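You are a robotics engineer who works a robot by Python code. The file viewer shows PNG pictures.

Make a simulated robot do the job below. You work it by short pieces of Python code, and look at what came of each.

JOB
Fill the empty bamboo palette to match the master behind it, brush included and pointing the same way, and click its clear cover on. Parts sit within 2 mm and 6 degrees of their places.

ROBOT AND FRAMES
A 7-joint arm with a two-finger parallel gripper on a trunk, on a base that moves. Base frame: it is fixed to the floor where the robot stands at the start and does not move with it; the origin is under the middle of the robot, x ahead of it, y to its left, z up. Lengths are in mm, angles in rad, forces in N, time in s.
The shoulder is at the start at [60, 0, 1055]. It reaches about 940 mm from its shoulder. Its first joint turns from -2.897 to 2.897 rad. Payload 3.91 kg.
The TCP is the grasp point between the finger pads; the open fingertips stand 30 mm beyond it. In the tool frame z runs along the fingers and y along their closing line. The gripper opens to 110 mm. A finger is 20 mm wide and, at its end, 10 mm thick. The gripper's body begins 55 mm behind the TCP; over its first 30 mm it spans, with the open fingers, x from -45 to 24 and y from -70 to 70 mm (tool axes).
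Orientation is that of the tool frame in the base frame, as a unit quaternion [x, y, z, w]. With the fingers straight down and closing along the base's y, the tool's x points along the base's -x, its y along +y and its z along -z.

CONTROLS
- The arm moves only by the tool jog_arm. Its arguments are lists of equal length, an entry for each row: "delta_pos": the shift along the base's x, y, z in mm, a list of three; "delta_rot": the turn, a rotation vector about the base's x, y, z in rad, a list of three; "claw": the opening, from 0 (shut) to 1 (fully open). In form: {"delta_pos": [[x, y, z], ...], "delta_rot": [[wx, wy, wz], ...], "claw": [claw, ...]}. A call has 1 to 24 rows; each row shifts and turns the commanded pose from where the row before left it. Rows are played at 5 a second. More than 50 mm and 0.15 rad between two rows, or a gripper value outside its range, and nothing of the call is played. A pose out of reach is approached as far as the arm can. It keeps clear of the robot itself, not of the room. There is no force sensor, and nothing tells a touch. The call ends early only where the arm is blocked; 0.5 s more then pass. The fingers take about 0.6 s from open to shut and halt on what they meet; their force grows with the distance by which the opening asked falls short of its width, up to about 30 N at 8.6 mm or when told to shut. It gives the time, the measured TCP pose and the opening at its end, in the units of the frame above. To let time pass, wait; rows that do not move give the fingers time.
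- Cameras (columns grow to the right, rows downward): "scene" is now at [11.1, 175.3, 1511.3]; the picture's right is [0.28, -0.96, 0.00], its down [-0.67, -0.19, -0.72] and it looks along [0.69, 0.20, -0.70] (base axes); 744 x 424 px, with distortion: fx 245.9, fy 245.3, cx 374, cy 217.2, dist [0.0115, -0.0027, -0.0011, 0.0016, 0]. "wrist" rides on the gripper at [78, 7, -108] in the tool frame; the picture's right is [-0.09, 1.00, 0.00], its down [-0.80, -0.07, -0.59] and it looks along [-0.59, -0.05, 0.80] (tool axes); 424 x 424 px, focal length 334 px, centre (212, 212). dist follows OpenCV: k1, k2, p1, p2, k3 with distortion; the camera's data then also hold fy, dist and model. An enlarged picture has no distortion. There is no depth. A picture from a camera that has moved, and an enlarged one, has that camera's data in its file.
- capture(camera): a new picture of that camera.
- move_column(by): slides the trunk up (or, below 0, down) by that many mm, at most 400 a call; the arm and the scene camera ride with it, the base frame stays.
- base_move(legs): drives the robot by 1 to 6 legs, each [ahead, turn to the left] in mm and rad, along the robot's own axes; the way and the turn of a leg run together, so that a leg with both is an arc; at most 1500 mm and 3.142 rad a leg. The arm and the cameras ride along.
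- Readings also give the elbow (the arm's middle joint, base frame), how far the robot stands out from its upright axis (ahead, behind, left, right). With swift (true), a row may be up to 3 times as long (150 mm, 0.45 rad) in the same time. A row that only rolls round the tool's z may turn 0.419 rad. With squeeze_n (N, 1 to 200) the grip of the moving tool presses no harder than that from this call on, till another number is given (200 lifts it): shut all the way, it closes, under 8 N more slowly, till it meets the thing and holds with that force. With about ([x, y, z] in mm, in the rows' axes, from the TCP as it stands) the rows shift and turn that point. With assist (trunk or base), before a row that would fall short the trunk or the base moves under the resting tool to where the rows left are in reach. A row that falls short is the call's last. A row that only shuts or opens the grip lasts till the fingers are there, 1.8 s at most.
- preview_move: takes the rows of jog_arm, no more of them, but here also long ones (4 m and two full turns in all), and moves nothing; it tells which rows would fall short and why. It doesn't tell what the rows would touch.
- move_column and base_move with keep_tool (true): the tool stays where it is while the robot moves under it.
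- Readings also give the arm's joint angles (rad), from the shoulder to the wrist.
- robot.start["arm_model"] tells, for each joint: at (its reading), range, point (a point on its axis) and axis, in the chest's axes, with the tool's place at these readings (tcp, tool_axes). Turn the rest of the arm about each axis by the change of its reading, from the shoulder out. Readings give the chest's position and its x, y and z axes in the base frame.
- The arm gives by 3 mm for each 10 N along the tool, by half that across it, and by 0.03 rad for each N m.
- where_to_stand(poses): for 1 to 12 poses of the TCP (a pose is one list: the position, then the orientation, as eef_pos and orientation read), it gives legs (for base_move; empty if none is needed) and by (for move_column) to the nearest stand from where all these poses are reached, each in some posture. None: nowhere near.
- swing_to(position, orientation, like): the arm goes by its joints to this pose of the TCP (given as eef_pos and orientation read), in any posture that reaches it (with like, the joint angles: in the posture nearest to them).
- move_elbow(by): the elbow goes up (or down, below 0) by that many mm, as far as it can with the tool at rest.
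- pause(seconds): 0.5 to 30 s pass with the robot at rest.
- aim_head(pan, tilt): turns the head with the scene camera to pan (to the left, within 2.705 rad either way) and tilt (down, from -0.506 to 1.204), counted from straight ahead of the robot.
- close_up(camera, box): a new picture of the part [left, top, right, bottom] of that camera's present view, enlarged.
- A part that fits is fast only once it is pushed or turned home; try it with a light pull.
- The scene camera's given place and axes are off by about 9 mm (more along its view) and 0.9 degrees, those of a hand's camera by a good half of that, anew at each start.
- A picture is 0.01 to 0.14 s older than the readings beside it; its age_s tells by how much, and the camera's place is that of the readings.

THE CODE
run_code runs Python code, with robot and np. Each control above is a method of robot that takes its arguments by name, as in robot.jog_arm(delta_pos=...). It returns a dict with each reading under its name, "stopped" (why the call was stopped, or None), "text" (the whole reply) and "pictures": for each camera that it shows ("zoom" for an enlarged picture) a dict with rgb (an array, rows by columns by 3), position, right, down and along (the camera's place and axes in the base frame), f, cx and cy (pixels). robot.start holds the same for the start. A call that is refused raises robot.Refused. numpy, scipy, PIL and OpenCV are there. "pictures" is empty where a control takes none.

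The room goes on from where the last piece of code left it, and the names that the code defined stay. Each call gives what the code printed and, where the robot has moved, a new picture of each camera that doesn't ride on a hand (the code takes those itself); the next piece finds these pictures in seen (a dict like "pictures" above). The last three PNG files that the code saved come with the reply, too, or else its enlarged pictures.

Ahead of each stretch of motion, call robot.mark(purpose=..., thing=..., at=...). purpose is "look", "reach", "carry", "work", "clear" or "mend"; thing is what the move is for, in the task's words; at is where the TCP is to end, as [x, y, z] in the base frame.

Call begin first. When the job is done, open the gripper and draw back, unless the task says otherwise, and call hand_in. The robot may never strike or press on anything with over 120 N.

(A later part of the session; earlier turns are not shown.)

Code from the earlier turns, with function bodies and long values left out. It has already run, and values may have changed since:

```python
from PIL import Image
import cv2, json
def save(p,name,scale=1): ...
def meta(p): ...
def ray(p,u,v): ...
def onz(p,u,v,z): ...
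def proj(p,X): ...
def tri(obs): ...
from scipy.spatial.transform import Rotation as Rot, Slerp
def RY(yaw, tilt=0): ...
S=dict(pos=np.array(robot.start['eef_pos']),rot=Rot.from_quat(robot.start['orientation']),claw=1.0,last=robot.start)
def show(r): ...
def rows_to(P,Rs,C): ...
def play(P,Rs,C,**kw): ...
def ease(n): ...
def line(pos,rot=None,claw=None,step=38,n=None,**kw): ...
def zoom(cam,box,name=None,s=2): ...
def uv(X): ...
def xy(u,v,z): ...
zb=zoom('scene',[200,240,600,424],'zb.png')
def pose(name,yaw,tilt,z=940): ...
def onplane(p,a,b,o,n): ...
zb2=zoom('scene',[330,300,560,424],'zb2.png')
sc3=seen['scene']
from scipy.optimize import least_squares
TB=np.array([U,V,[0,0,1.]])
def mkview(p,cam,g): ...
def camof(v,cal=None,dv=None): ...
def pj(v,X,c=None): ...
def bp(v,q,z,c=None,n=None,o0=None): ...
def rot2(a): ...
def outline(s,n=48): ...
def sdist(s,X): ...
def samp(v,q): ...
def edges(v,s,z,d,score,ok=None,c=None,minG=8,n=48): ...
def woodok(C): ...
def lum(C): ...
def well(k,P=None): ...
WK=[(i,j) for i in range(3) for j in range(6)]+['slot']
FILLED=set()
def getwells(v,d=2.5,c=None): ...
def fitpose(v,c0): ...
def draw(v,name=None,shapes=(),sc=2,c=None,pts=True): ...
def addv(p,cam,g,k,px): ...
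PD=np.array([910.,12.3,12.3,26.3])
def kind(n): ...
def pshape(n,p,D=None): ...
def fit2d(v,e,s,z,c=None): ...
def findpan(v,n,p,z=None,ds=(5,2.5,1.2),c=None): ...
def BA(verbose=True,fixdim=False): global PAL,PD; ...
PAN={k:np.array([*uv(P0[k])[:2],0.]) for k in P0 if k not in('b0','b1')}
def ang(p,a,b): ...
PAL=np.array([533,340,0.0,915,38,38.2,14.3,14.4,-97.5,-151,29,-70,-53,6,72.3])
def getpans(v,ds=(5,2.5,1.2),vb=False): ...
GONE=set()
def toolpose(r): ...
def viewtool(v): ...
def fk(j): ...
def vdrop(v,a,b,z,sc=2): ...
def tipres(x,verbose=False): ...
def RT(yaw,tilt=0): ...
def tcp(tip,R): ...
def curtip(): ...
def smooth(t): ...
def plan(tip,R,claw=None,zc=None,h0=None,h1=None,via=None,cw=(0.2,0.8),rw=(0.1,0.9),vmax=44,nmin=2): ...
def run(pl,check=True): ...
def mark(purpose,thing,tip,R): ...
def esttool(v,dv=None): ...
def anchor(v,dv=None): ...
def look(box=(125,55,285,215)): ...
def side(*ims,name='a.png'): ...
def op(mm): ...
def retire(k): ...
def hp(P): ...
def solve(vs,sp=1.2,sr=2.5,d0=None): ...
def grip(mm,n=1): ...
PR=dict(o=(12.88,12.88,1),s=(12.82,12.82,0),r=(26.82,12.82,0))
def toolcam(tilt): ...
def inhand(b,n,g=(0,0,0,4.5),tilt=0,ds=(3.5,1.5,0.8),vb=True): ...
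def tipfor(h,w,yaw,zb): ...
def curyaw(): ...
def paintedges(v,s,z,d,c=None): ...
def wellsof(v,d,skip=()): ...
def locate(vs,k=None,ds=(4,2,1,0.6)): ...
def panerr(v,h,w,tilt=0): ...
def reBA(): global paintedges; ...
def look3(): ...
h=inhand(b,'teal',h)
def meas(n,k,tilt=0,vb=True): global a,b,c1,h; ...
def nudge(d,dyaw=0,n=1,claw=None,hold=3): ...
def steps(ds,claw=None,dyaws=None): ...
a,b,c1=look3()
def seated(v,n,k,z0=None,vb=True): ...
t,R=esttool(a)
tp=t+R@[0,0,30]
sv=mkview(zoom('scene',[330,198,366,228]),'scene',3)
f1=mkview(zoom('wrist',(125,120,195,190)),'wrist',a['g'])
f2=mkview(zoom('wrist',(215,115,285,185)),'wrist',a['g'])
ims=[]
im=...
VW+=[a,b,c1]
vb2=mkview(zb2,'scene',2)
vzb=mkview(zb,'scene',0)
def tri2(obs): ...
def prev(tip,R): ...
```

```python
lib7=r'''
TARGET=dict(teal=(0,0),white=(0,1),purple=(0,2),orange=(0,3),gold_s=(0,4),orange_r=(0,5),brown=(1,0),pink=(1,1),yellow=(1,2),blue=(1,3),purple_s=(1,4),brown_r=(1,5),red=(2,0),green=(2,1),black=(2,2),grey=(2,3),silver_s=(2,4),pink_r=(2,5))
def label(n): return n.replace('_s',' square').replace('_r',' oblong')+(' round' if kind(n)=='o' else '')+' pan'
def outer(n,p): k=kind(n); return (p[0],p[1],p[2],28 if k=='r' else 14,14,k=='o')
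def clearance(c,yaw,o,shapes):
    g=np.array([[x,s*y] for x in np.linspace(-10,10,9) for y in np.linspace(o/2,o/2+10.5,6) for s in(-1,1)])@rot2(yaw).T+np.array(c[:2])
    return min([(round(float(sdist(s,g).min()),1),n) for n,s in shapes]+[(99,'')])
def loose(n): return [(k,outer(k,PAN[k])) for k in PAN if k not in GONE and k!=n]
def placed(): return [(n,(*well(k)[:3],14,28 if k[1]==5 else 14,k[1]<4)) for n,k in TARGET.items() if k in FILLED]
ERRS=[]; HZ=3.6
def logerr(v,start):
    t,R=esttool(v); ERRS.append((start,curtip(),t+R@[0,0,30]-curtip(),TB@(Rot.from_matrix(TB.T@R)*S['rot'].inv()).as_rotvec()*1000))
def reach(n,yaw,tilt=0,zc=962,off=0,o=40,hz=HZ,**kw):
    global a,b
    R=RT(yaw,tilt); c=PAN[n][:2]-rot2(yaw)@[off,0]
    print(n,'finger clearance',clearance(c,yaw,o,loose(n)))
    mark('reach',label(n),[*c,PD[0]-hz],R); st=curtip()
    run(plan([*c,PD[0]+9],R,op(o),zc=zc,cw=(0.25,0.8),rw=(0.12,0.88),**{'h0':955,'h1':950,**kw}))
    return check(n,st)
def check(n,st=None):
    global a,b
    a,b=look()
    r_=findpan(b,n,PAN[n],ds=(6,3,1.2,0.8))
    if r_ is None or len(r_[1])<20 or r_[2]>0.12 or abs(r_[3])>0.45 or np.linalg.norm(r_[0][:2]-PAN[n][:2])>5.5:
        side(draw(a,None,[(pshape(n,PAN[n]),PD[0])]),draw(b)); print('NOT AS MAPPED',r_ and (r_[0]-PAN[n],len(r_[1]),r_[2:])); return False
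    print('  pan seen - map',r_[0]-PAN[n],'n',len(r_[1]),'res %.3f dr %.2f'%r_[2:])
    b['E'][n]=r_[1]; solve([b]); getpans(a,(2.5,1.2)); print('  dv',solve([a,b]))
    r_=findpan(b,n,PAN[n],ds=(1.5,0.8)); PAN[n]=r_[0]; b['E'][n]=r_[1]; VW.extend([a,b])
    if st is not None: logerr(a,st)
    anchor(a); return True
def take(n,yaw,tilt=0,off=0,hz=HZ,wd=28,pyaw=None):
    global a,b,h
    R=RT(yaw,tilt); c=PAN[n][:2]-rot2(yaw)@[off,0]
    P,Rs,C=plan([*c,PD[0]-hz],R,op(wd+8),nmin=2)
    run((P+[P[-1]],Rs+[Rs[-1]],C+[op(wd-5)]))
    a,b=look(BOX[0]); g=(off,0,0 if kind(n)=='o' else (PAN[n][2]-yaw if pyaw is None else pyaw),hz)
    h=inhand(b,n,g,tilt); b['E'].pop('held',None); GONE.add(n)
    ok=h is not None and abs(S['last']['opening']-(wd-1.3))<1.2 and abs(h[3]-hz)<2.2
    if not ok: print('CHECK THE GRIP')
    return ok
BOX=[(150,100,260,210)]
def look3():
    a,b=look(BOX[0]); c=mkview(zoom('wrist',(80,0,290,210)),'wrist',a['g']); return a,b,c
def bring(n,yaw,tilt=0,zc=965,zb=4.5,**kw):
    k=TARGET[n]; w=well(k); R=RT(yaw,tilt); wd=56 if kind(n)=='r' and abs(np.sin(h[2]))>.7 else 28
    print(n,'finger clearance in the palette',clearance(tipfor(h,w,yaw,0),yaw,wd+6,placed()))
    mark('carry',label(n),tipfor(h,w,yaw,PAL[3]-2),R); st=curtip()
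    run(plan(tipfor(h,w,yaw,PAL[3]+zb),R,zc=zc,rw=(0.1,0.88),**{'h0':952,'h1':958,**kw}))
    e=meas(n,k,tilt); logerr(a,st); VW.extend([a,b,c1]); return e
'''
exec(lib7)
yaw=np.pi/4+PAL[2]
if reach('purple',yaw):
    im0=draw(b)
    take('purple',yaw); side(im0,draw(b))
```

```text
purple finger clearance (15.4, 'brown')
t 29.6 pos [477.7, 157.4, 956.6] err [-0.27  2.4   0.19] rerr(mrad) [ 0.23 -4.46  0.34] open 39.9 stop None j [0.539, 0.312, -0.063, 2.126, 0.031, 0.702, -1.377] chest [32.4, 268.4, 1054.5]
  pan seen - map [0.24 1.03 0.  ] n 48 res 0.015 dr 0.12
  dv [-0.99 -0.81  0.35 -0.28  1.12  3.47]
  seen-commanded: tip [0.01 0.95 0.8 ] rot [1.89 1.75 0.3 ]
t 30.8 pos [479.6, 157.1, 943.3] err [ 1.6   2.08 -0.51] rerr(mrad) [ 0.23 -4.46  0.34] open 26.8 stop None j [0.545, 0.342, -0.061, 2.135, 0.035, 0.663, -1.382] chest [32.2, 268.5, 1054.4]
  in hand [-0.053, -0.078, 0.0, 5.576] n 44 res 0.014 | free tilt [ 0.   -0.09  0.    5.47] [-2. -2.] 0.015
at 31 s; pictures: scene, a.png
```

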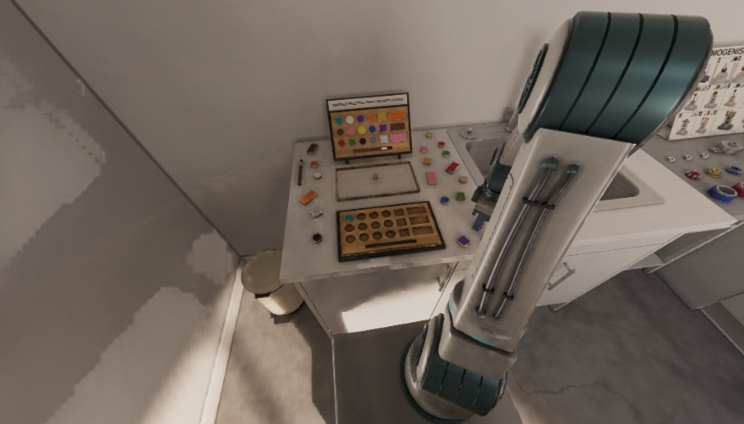

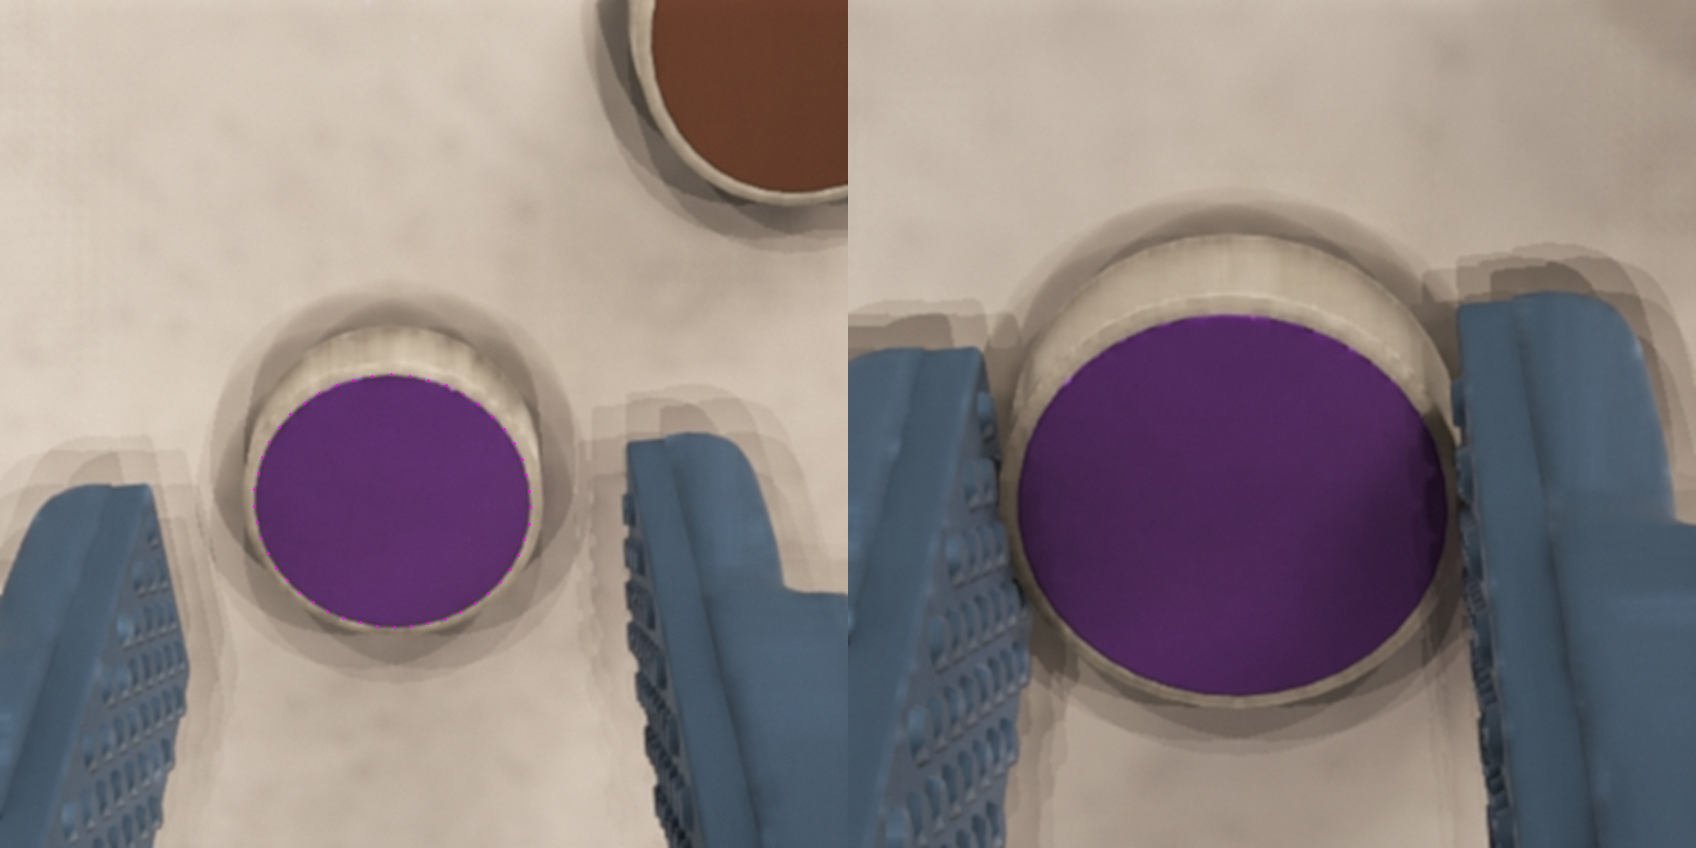

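```python
vv=dict(VW[-1],E={}); print('at hover',inhand(vv,'purple',(0,0,0,-9)))
e=bring('purple',yaw)
side(draw(c1),draw(b))
```

```text
in hand [-0.785, -0.708, 0.0, -9.453] n 48 res 0.016 | free tilt [-0.65 -0.73  0.   -9.75] [-2. -8.] 0.013
at hover [-0.79 -0.71  0.   -9.45]
purple finger clearance in the palette (36.9, 'teal')
t 33.4 pos [472.9, 465.9, 962.4] err [-1.01  0.82 -1.23] rerr(mrad) [ 0.23 -4.46  0.34] open 27.0 stop None j [-0.038, 0.335, 0.15, 2.072, -0.075, 0.738, -0.517] chest [32.1, 268.6, 1054.5]
  in hand [-0.064, 0.003, -0.0, 5.61] n 48 res 0.023 | free tilt [-0.04  0.   -0.    5.56] [-3. -1.] 0.017
  dv [ 0.08 -0.98  1.15 -1.12 -2.05  2.49] wells {(0, 1): (31, -0.05, 0.14), (0, 2): (45, 0.06, 0.08), (0, 3): (81, 0.02, 0.07), (0, 4): (44, 0.05, 0.06), (1, 0): (24, -0.11, 0.11), (1, 1): (36, -0.09, 0.1), (1, 2): (85, 0.01, 0.07), (1, 3): (54, 0.04, 0.08), (1, 4): (10, 0.11, 0.11), (2, 0): (11, -0.06, 0.06), (2, 1): (24, -0.04, 0.06), (2, 2): (23, 0.02, 0.03)}
  ERR [-0.58  0.37  4.07] yaw 783.8 lean [-1.62 -1.74]
at 33 s; pictures: scene, a.png
```

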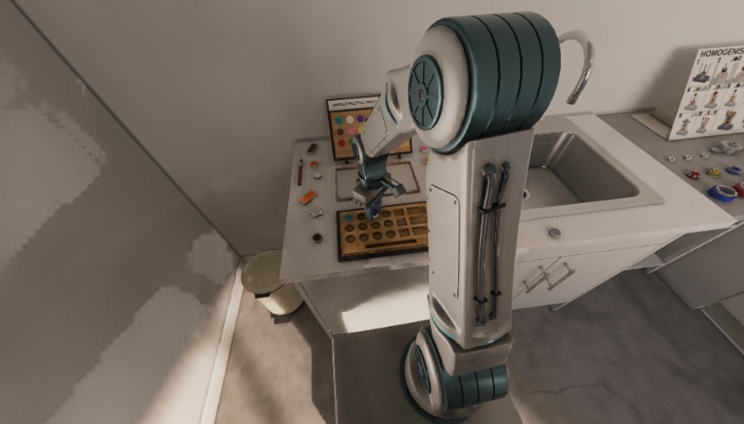

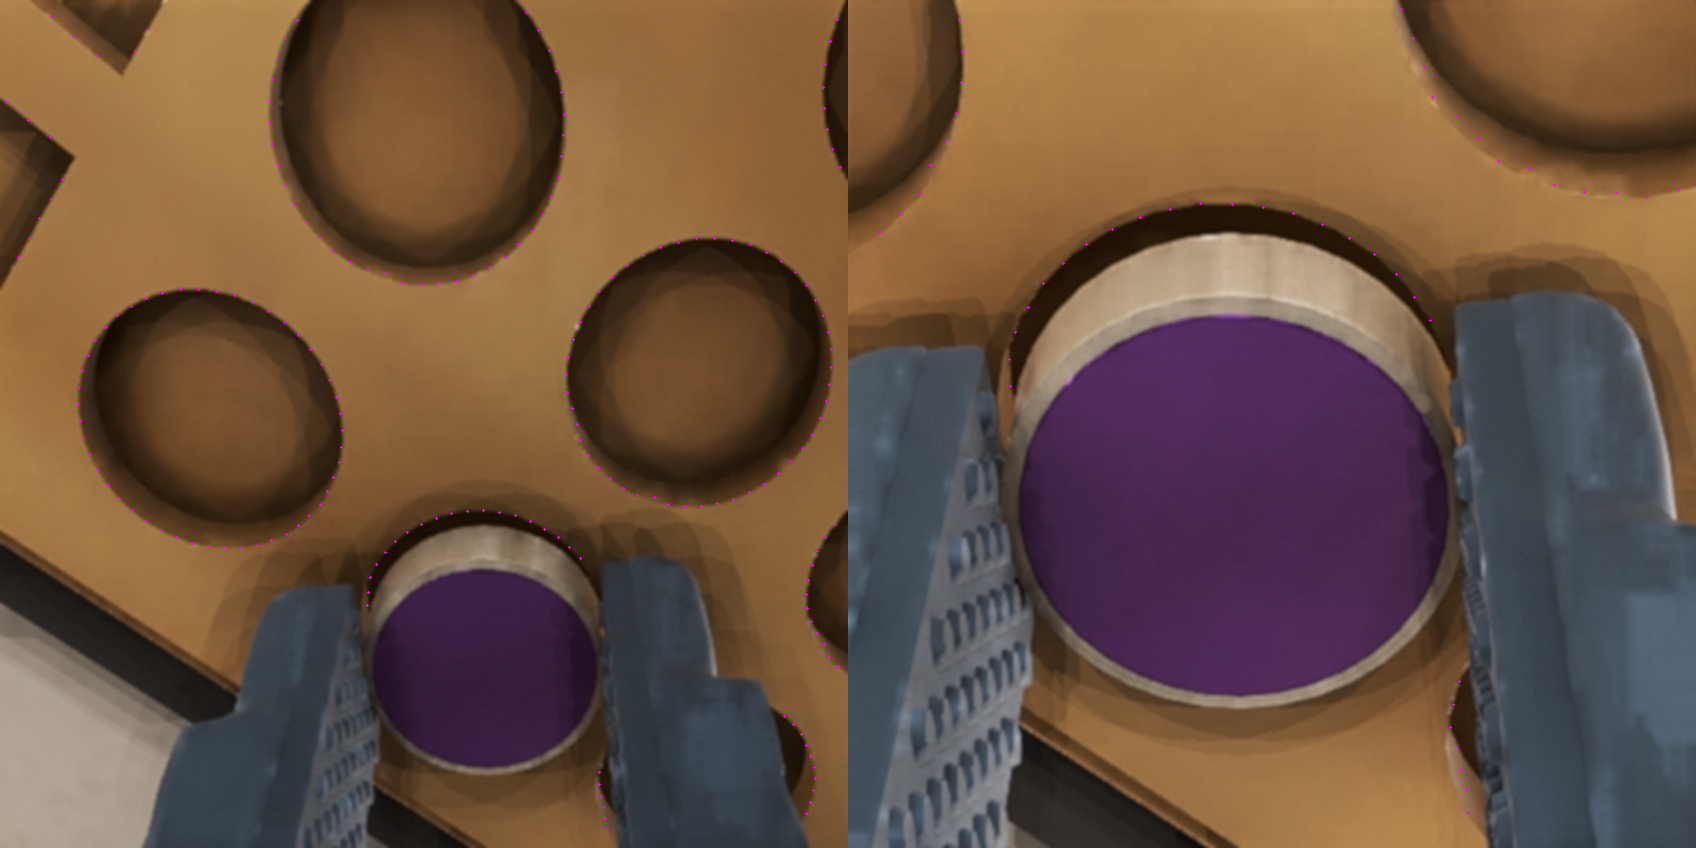

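```python
def lower(n,e,zt,tilt=0,yawfix=False):
    """correct sideways first, then go down until the pan's underside is at zt from the palette's top"""
    dz=zt-e[0][2]; up=max(e[0][2]-1.0,0); d1=-min(up*0.6,-dz)
    dy=-e[1] if yawfix else 0
    steps([[-e[0][0],-e[0][1],d1],[0,0,(dz-d1)*0.5],[0,0,(dz-d1)*0.5]],dyaws=[dy,0,0])
    return meas(n,TARGET[n],tilt)
e=lower('purple',e,-1.1)
side(draw(c1),draw(b))
```

```text
t 34.2 pos [473.6, 465.0, 960.0] err [-0.97  0.13  1.54] rerr(mrad) [ 0.23 -4.46  0.34] open 27.0 stop None j [-0.033, 0.342, 0.15, 2.073, -0.075, 0.73, -0.522] chest [32.0, 268.7, 1054.5]
  in hand [-0.085, 0.022, -0.0, 5.648] n 46 res 0.023 | free tilt [-0.14  0.04 -0.    5.76] [-6.  3.] 0.018
  dv [ 0.04 -1.61 -0.63 -0.83 -0.91  1.67] wells {(0, 1): (19, -0.03, 0.06), (0, 3): (77, 0.02, 0.07), (0, 4): (48, 0.05, 0.06), (1, 0): (24, -0.12, 0.12), (1, 1): (32, -0.07, 0.07), (1, 2): (79, 0.01, 0.07), (1, 3): (56, 0.04, 0.08), (1, 4): (13, 0.12, 0.13), (2, 0): (11, -0.06, 0.07), (2, 1): (24, -0.03, 0.05), (2, 2): (16, -0.01, 0.03), (0, 2): (13, 0.1, 0.1)}
  ERR [-0.02 -1.47  1.16] yaw 784.0 lean [-2.35 -2.63]
at 34 s; pictures: scene, a.png
```

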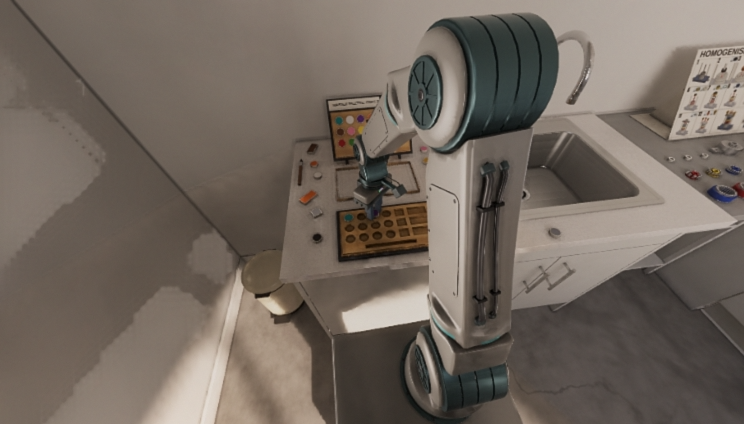

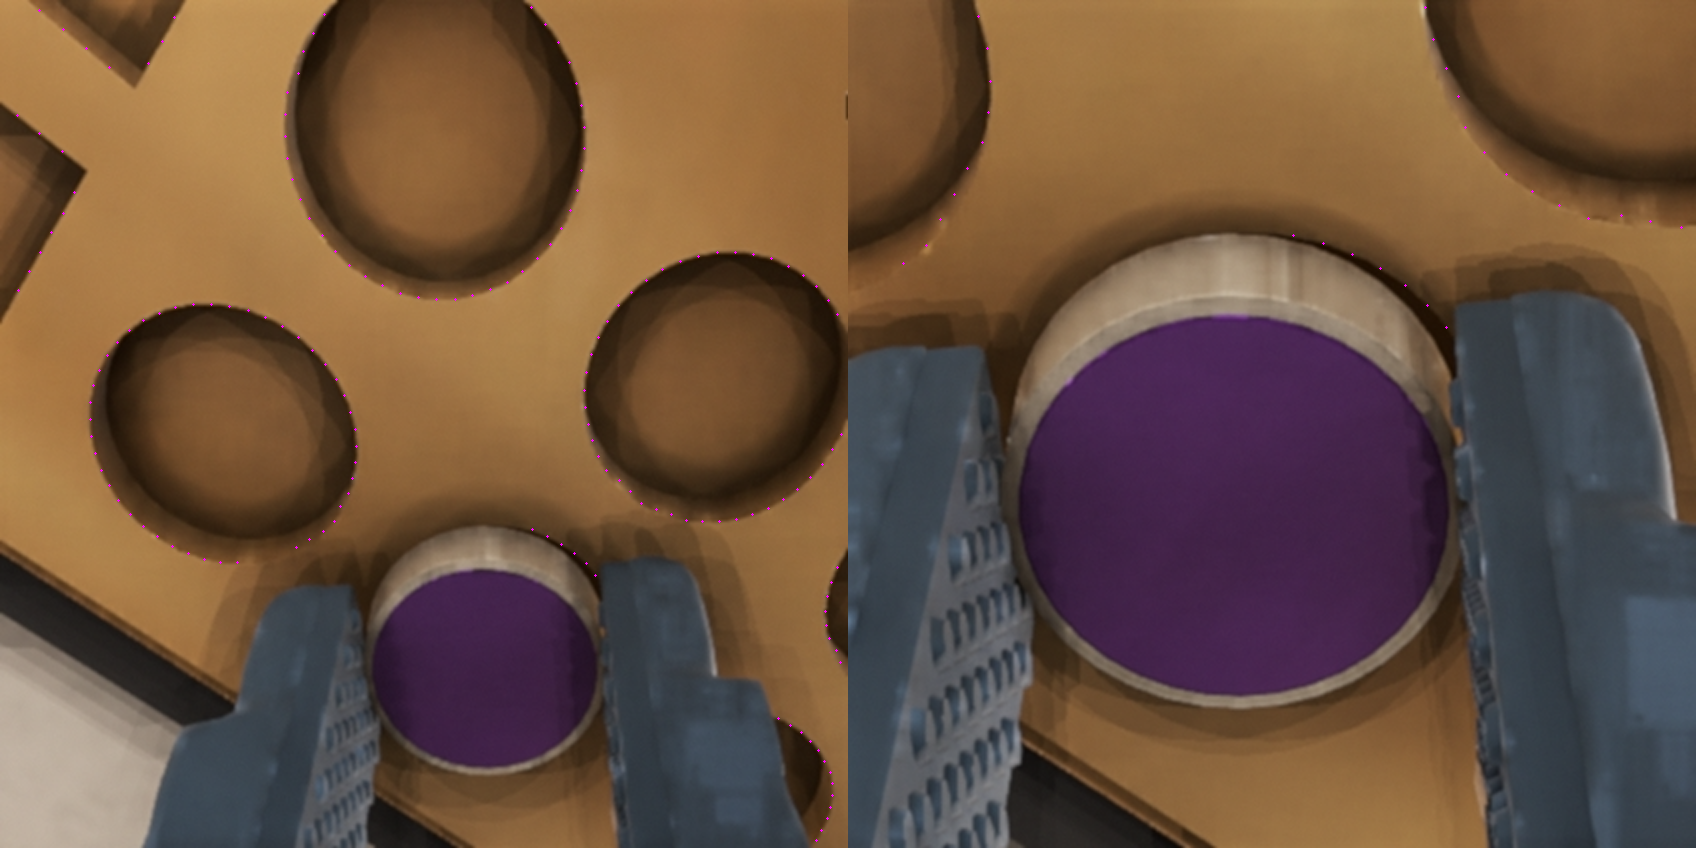

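```python
PH=10.0
steps([[0,0.8,0.4],[0,0.7,0],[0,0,-0.4]])
e=meas('purple',(0,2))
side(draw(c1),draw(b))
```

```text
t 35.0 pos [474.3, 465.8, 959.9] err [ 0.13 -0.52  1.44] rerr(mrad) [ 0.23 -4.46  0.34] open 27.0 stop None j [-0.037, 0.344, 0.148, 2.072, -0.077, 0.728, -0.518] chest [32.1, 268.6, 1054.4]
  in hand [0.005, -0.007, -0.0, 5.508] n 48 res 0.023 | free tilt [-0.03  0.   -0.    5.57] [-3.  2.] 0.02
  dv [-0.09 -1.51  2.39 -1.99 -1.83  3.  ] wells {(0, 1): (20, -0.04, 0.07), (0, 3): (81, 0.01, 0.07), (0, 4): (43, 0.06, 0.06), (1, 0): (24, -0.08, 0.09), (1, 1): (32, -0.07, 0.07), (1, 2): (78, 0.02, 0.08), (1, 3): (54, 0.03, 0.06), (1, 4): (11, 0.14, 0.14), (2, 0): (10, -0.06, 0.06), (2, 1): (23, -0.05, 0.05), (2, 2): (15, -0.02, 0.05), (0, 2): (19, 0.18, 0.18)}
  ERR [ 0.31 -0.35 -1.61] yaw 784.5 lean [-2.45 -1.51]
at 35 s; pictures: scene, a.png
```

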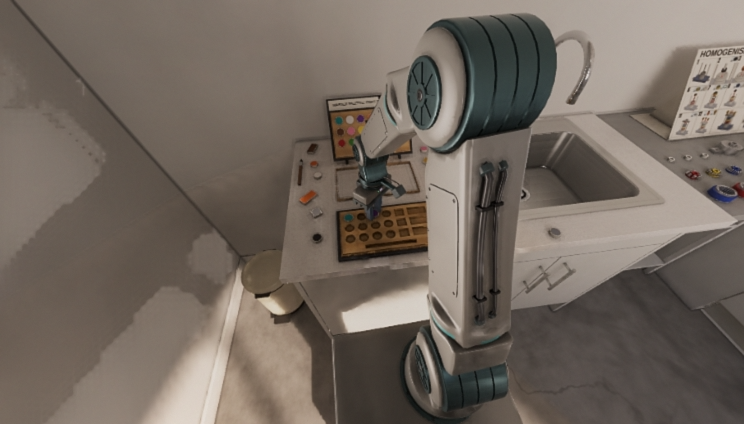

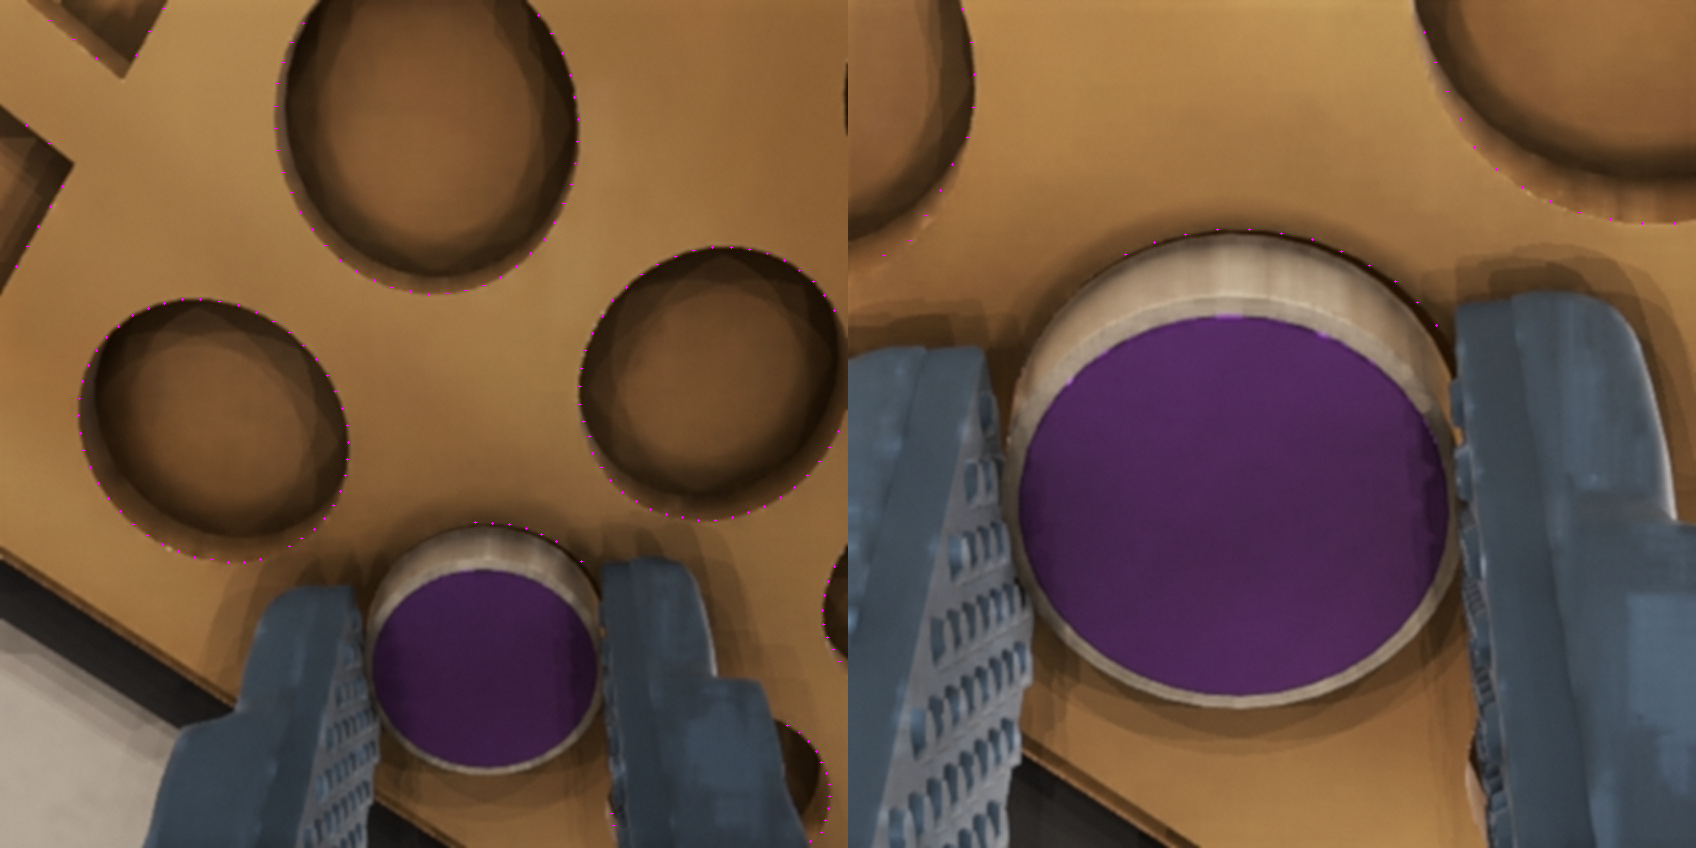

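```python
SEAT={'teal':np.array([-0.54,0.34,2.92])}
def release(n,o=34):
    global a,b,c1
    k=TARGET[n]; mark('clear',label(n),curtip(),S['rot'])
    r=grip(o); FILLED.add(k)
    a,b,c1=look3(); locate([a,b,c1],k); s=seated(b,n,k,PAL[3]+3); anchor(a)
    SEAT[n]=s
    ok=s is not None and np.hypot(*s[:2])<1.6 and abs(s[2]-3)<1.1
    if not ok: print('CHECK THE SEAT')
    return ok
def quiet(f):
    def g(vs,k=None,ds=(4,2,1,0.6)):
        for d in ds:
            for v in vs: wellsof(v,max(d,1.0) if v['f']<500 else d,skip=(k,) if d>1.5 else ())
            x=solve(vs)
        res=np.concatenate([sdist(well(kk),bp(v,e,PAL[3])) for v in vs for kk,e in v['E'].items() if kk in WK]+[[0]])
        print('  dv',x,'well edges',len(res),'in',len({kk for v in vs for kk in v['E'] if kk in WK}),'res %.3f'%np.median(abs(res)))
    return g
locate=quiet(None)
ims=[]
if release('purple'):
    ims.append(draw(b))
    if reach('brown',yaw):
        vv=dict(b,E={}); inhand(vv,'brown',(0,0,0,-9))
        take('brown',yaw,hz=3.0); ims.append(draw(b))
side(*ims)
```

```text
t 35.6 pos [474.4, 466.0, 959.6] err [ 0.23 -0.32  1.14] rerr(mrad) [ 0.23 -4.46  0.34] open 33.9 stop None j [-0.038, 0.346, 0.15, 2.072, -0.077, 0.728, -0.517] chest [32.2, 268.6, 1054.4]
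  dv [-0.06 -1.67  2.32 -2.82 -2.07  3.19] well edges 390 in 11 res 0.068
  seated purple [ 0.2  -0.45  3.4 ] yaw 0 n 48 res 0.023 tilt [  4. -12.]
  seen-commanded: tip [-0.19 -1.45  0.05] rot [ 1.97 -2.99 -1.04]
brown finger clearance (17.1, 'purple_s')
t 38.4 pos [426.8, 142.7, 956.7] err [1.2  1.02 0.29] rerr(mrad) [-2.72  0.76  3.06] open 40.0 stop None j [0.564, 0.23, -0.12, 2.26, 0.038, 0.649, -1.466] chest [32.3, 268.4, 1054.5]
  pan seen - map [ 1.06  0.94 -0.  ] n 48 res 0.023 dr 0.12
  dv [-0.08 -1.03 -0.17  1.23 -0.1  -0.03]
  seen-commanded: tip [ 0.96 -1.59  0.25] rot [-4.21  1.23  1.11]
  in hand [0.124, 1.877, -0.0, -8.585] n 48 res 0.024 | free tilt [ 0.33  1.85 -0.   -9.03] [  1. -12.] 0.013
t 39.7 pos [426.6, 143.6, 944.6] err [0.98 1.91 0.19] rerr(mrad) [-0.   -0.    3.06] open 26.9 stop None j [0.572, 0.251, -0.113, 2.278, 0.052, 0.616, -1.482] chest [32.2, 268.5, 1054.4]
  in hand [-0.678, -0.14, -0.0, 4.112] n 43 res 0.021 | free tilt [-0.63 -0.14 -0.    4.02] [-8. -1.] 0.015
at 40 s; pictures: scene, a.png
```

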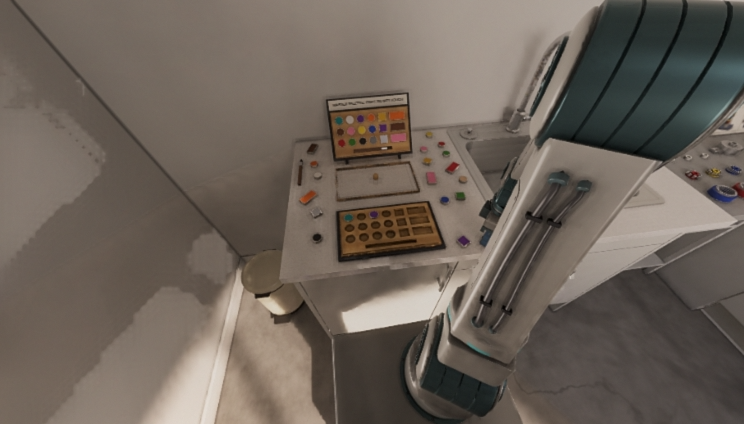

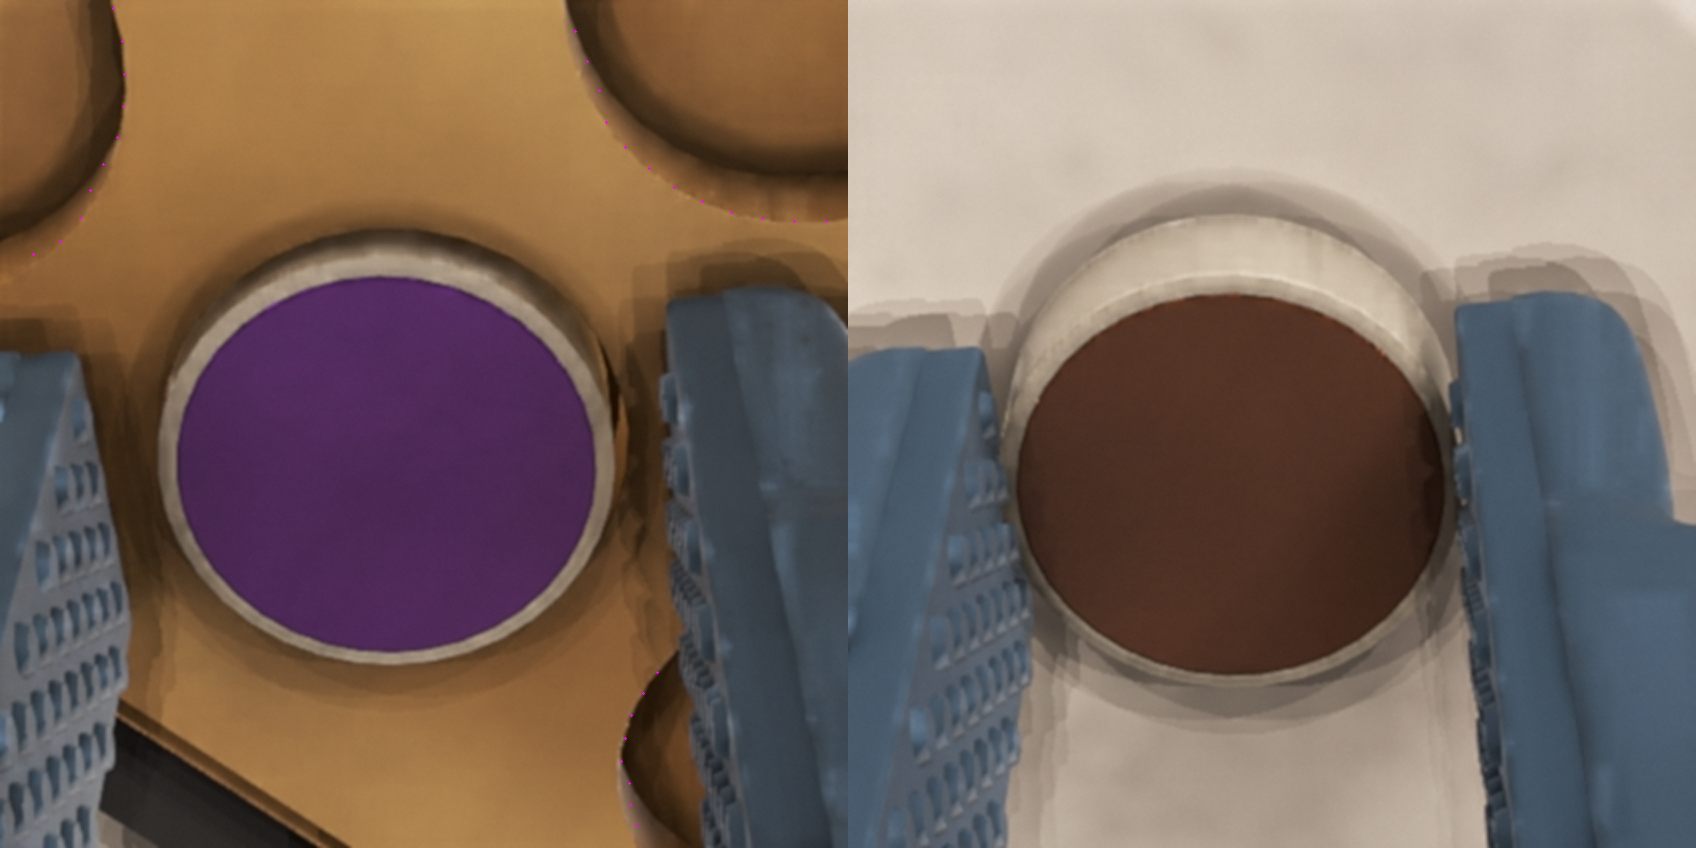

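```python
SH=np.array([162.,249.])
def tang(p):
    r=np.array(p[:2])-SH; r/=np.linalg.norm(r); return np.array([-r[1],r[0]]),r
def lower(n,e,zt,tilt=0,yawfix=False,bias=0):
    dz=zt-e[0][2]; up=max(e[0][2]-1.0,0); d1=-min(up*0.6,-dz)
    dy=-e[1] if yawfix else 0; t,r=tang(curtip()); c=-e[0][:2]+bias*t
    steps([[*c,d1],[0,0,(dz-d1)*0.5],[0,0,(dz-d1)*0.5]],dyaws=[dy,0,0])
    e2=meas(n,TARGET[n],tilt); d=e2[0][:2]-e[0][:2]-c
    print('  unasked: tangential %.2f radial %.2f z %.2f'%(d@t,d@r,e2[0][2]-zt)); return e2
e=bring('brown',yaw,zb=4)
if np.hypot(*e[0][:2])<4 and e[0][2]>1.5:
    e=lower('brown',e,-2.3,bias=1.1)
side(draw(c1),draw(b))
```

```text
brown finger clearance in the palette (2.2, 'teal')
t 43.0 pos [417.0, 536.3, 965.3] err [-2.04  5.99 -0.5 ] rerr(mrad) [0.   0.   3.06] open 26.9 stop None j [-0.152, 0.312, 0.26, 2.112, -0.115, 0.731, -0.269] chest [32.1, 268.6, 1054.5]
  in hand [-0.77, -0.118, 0.0, 4.35] n 47 res 0.021 | free tilt [-0.8  -0.1   0.    4.41] [-8.  2.] 0.019
  dv [ 1.07 -0.54  0.7  -0.7  -1.88  0.59] well edges 323 in 6 res 0.063
  ERR [-1.28  4.48  2.87] yaw -784.2 lean [-1.8 -4. ]
at 43 s; pictures: scene, a.png
```

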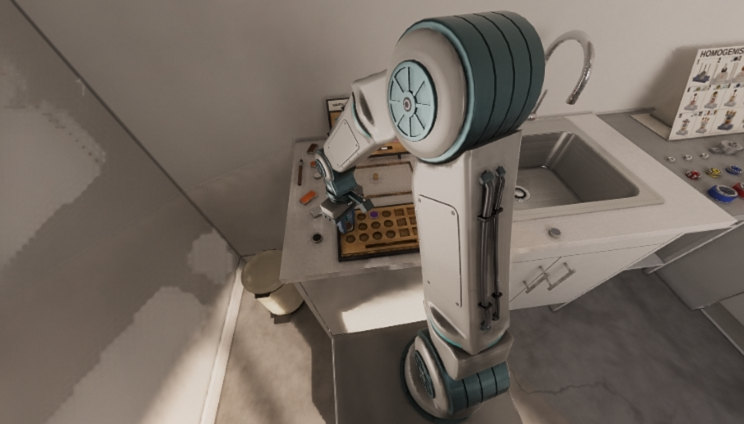

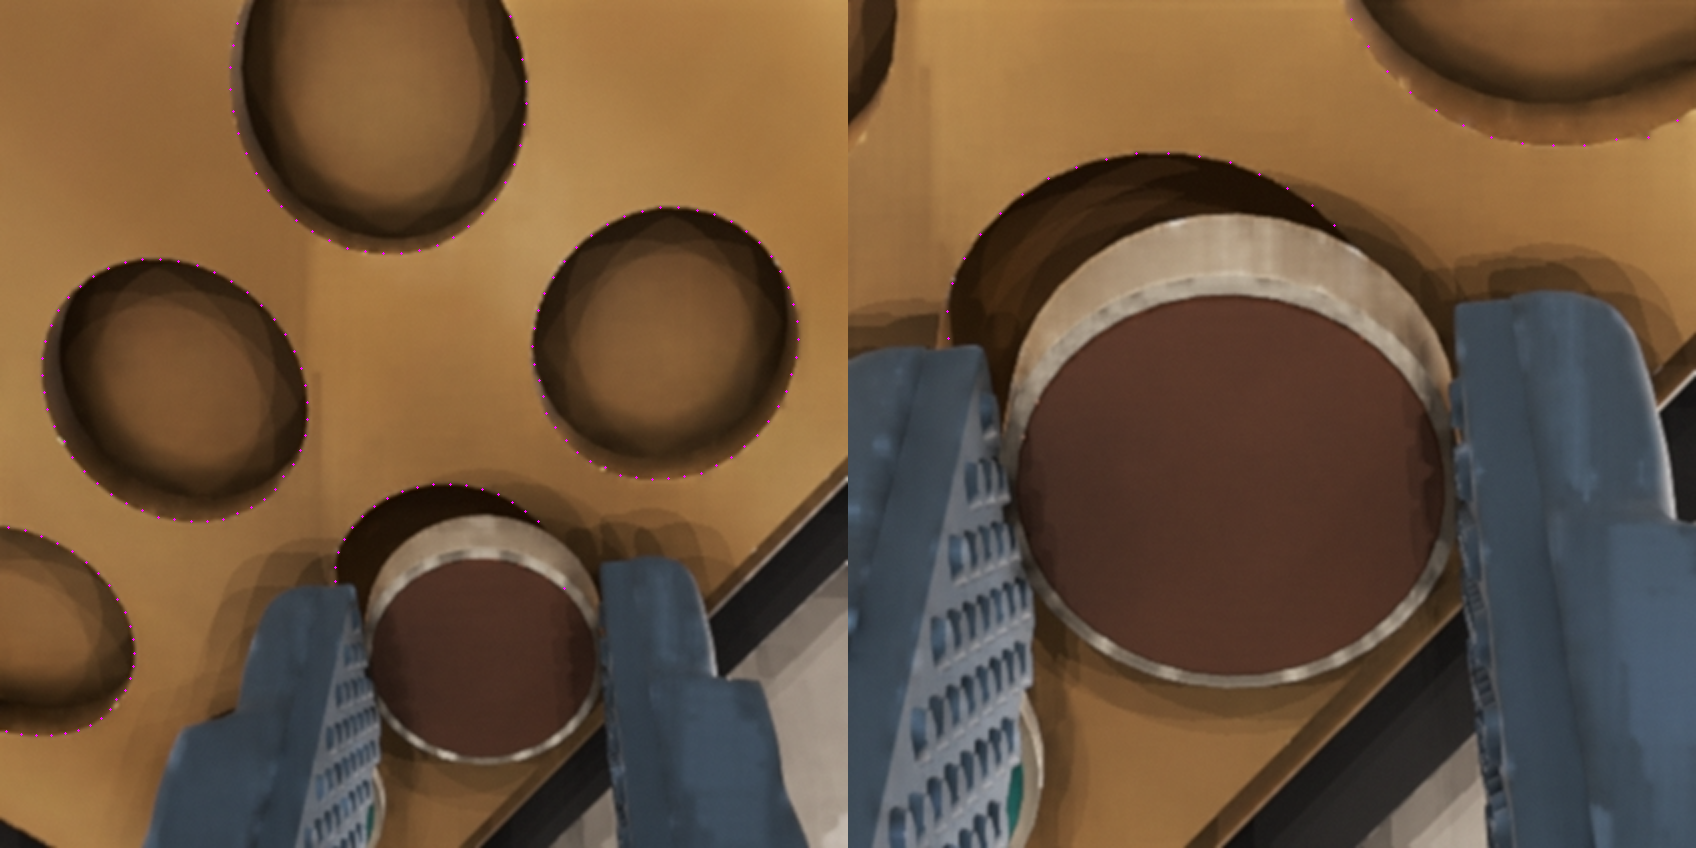

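```python
def lower(n,e,zt,tilt=0,yawfix=False,bias=0):
    dz=zt-e[0][2]; up=max(e[0][2]-1.0,0); d1=-min(up*0.6,-dz)
    dy=-e[1] if yawfix else 0; t,r=tang(curtip()); c=-e[0][:2]+bias*t
    if np.hypot(*c)>2: steps([[*c*0.7,d1*0.3],[*c*0.3,d1*0.7],[0,0,(dz-d1)*0.4],[0,0,(dz-d1)*0.6]],dyaws=[dy*.7,dy*.3,0,0])
    else: steps([[*c,d1],[0,0,(dz-d1)*0.5],[0,0,(dz-d1)*0.5]],dyaws=[dy,0,0])
    e2=meas(n,TARGET[n],tilt); d=e2[0][:2]-e[0][:2]-c
    print('  unasked: tangential %.2f radial %.2f z %.2f'%(d@t,d@r,e2[0][2]-zt)); return e2
def slide(n,e,tilt=0,yawfix=False):
    c=-e[0][:2]; dy=-e[1] if yawfix else 0
    steps([[*c*0.55,0.4],[*c*0.5,0],[0,0,-0.5]],dyaws=[dy*.6,dy*.4,0]); return meas(n,TARGET[n],tilt)
e=lower('brown',e,-2.3,bias=1.1)
side(draw(c1),draw(b))
```

```text
t 44.0 pos [418.6, 530.0, 960.6] err [-2.22  2.78 -0.03] rerr(mrad) [0.   0.   3.06] open 26.9 stop None j [-0.143, 0.318, 0.255, 2.117, -0.117, 0.717, -0.279] chest [32.1, 268.7, 1054.5]
  in hand [-0.763, -0.122, -0.0, 4.329] n 47 res 0.019 | free tilt [-0.79 -0.11 -0.    4.38] [-8.  2.] 0.016
  dv [-0.24 -1.11  0.31 -0.6  -0.52  1.35] well edges 319 in 6 res 0.064
  ERR [-0.03 -0.68 -0.85] yaw -784.6 lean [-0.81 -2.01]
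  unasked: tangential -1.72 radial -0.27 z 1.45
at 44 s; pictures: scene, a.png
```

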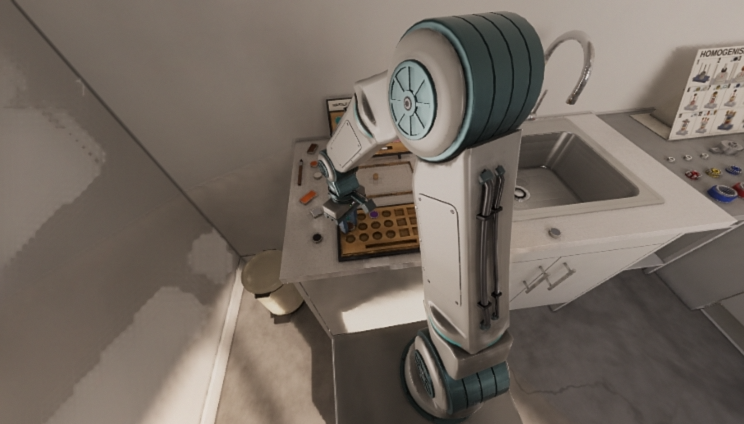

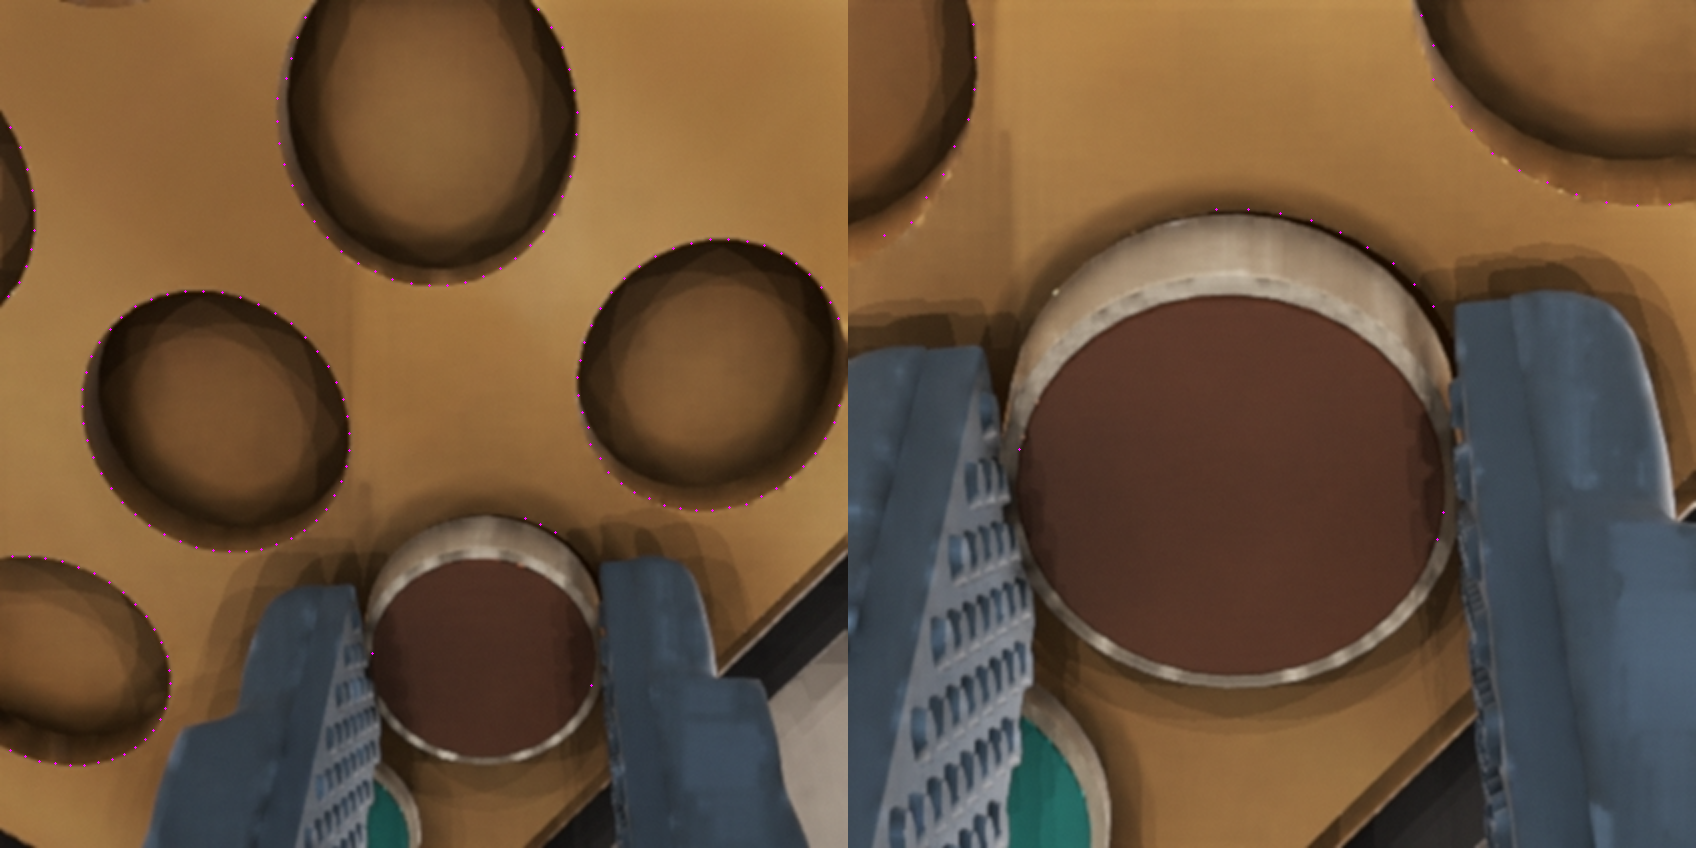

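```python
steps([[0,0.5,-0.5],[0,0,-0.9]])
e=meas('brown',(1,0)); ims=[]
if e[0][2]<-1.3 and release('brown'):
    ims.append(draw(b))
    if reach('blue',yaw):
        take('blue',yaw,hz=3.0)
ims.append(draw(b)); side(*ims)
```

```text
t 44.5 pos [419.0, 530.8, 959.6] err [-1.68  3.1   0.37] rerr(mrad) [0.   0.   3.06] open 26.9 stop None j [-0.145, 0.321, 0.255, 2.117, -0.119, 0.716, -0.279] chest [32.2, 268.7, 1054.4]
  in hand [-0.747, -0.122, -0.0, 4.297] n 46 res 0.02 | free tilt [-0.75 -0.11 -0.    4.3 ] [-8.  1.] 0.016
  dv [ 0.26 -0.99  0.7  -1.26 -0.79  0.4 ] well edges 307 in 6 res 0.058
  ERR [-0.09 -0.63 -2.4 ] yaw -783.8 lean [-0.16 -3.17]
t 45.2 pos [418.9, 530.5, 959.4] err [-1.78  2.8   0.17] rerr(mrad) [0.   0.   3.06] open 34.0 stop None j [-0.143, 0.321, 0.255, 2.119, -0.119, 0.714, -0.279] chest [32.1, 268.7, 1054.4]
  dv [ 0.06 -1.13  0.49 -0.84 -0.86  0.49] well edges 297 in 5 res 0.064
  seated brown [-0.08 -0.61  3.13] yaw 0 n 48 res 0.029 tilt [  8. -10.]
  seen-commanded: tip [-1.17  1.72 -0.16] rot [2.85 0.09 1.52]
blue finger clearance (12.7, 'green_s')
t 48.2 pos [567.7, 251.1, 954.4] err [ 1.79  3.41 -2.01] rerr(mrad) [-0.76 -2.72 -4.13] open 39.9 stop None j [0.412, 0.461, 0.082, 1.89, -0.052, 0.791, -1.052] chest [32.2, 268.5, 1054.4]
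  pan seen - map [-0.19  0.86  0.  ] n 48 res 0.020 dr 0.07
  dv [-0.8  -0.6   0.41 -1.22  0.14 -0.64]
  seen-commanded: tip [ 1.58  0.22 -2.27] rot [-1.43 -1.53 -2.94]
t 49.2 pos [566.2, 248.6, 945.3] err [0.29 0.88 0.89] rerr(mrad) [-4.47 -0.23  3.06] open 26.7 stop None j [0.417, 0.471, 0.082, 1.902, -0.056, 0.77, -1.059] chest [32.2, 268.5, 1054.4]
  in hand [0.573, -0.114, 0.0, 2.997] n 44 res 0.014 | free tilt [ 0.64 -0.13  0.    2.86] [-2. -3.] 0.017
at 49 s; pictures: scene, a.png
```

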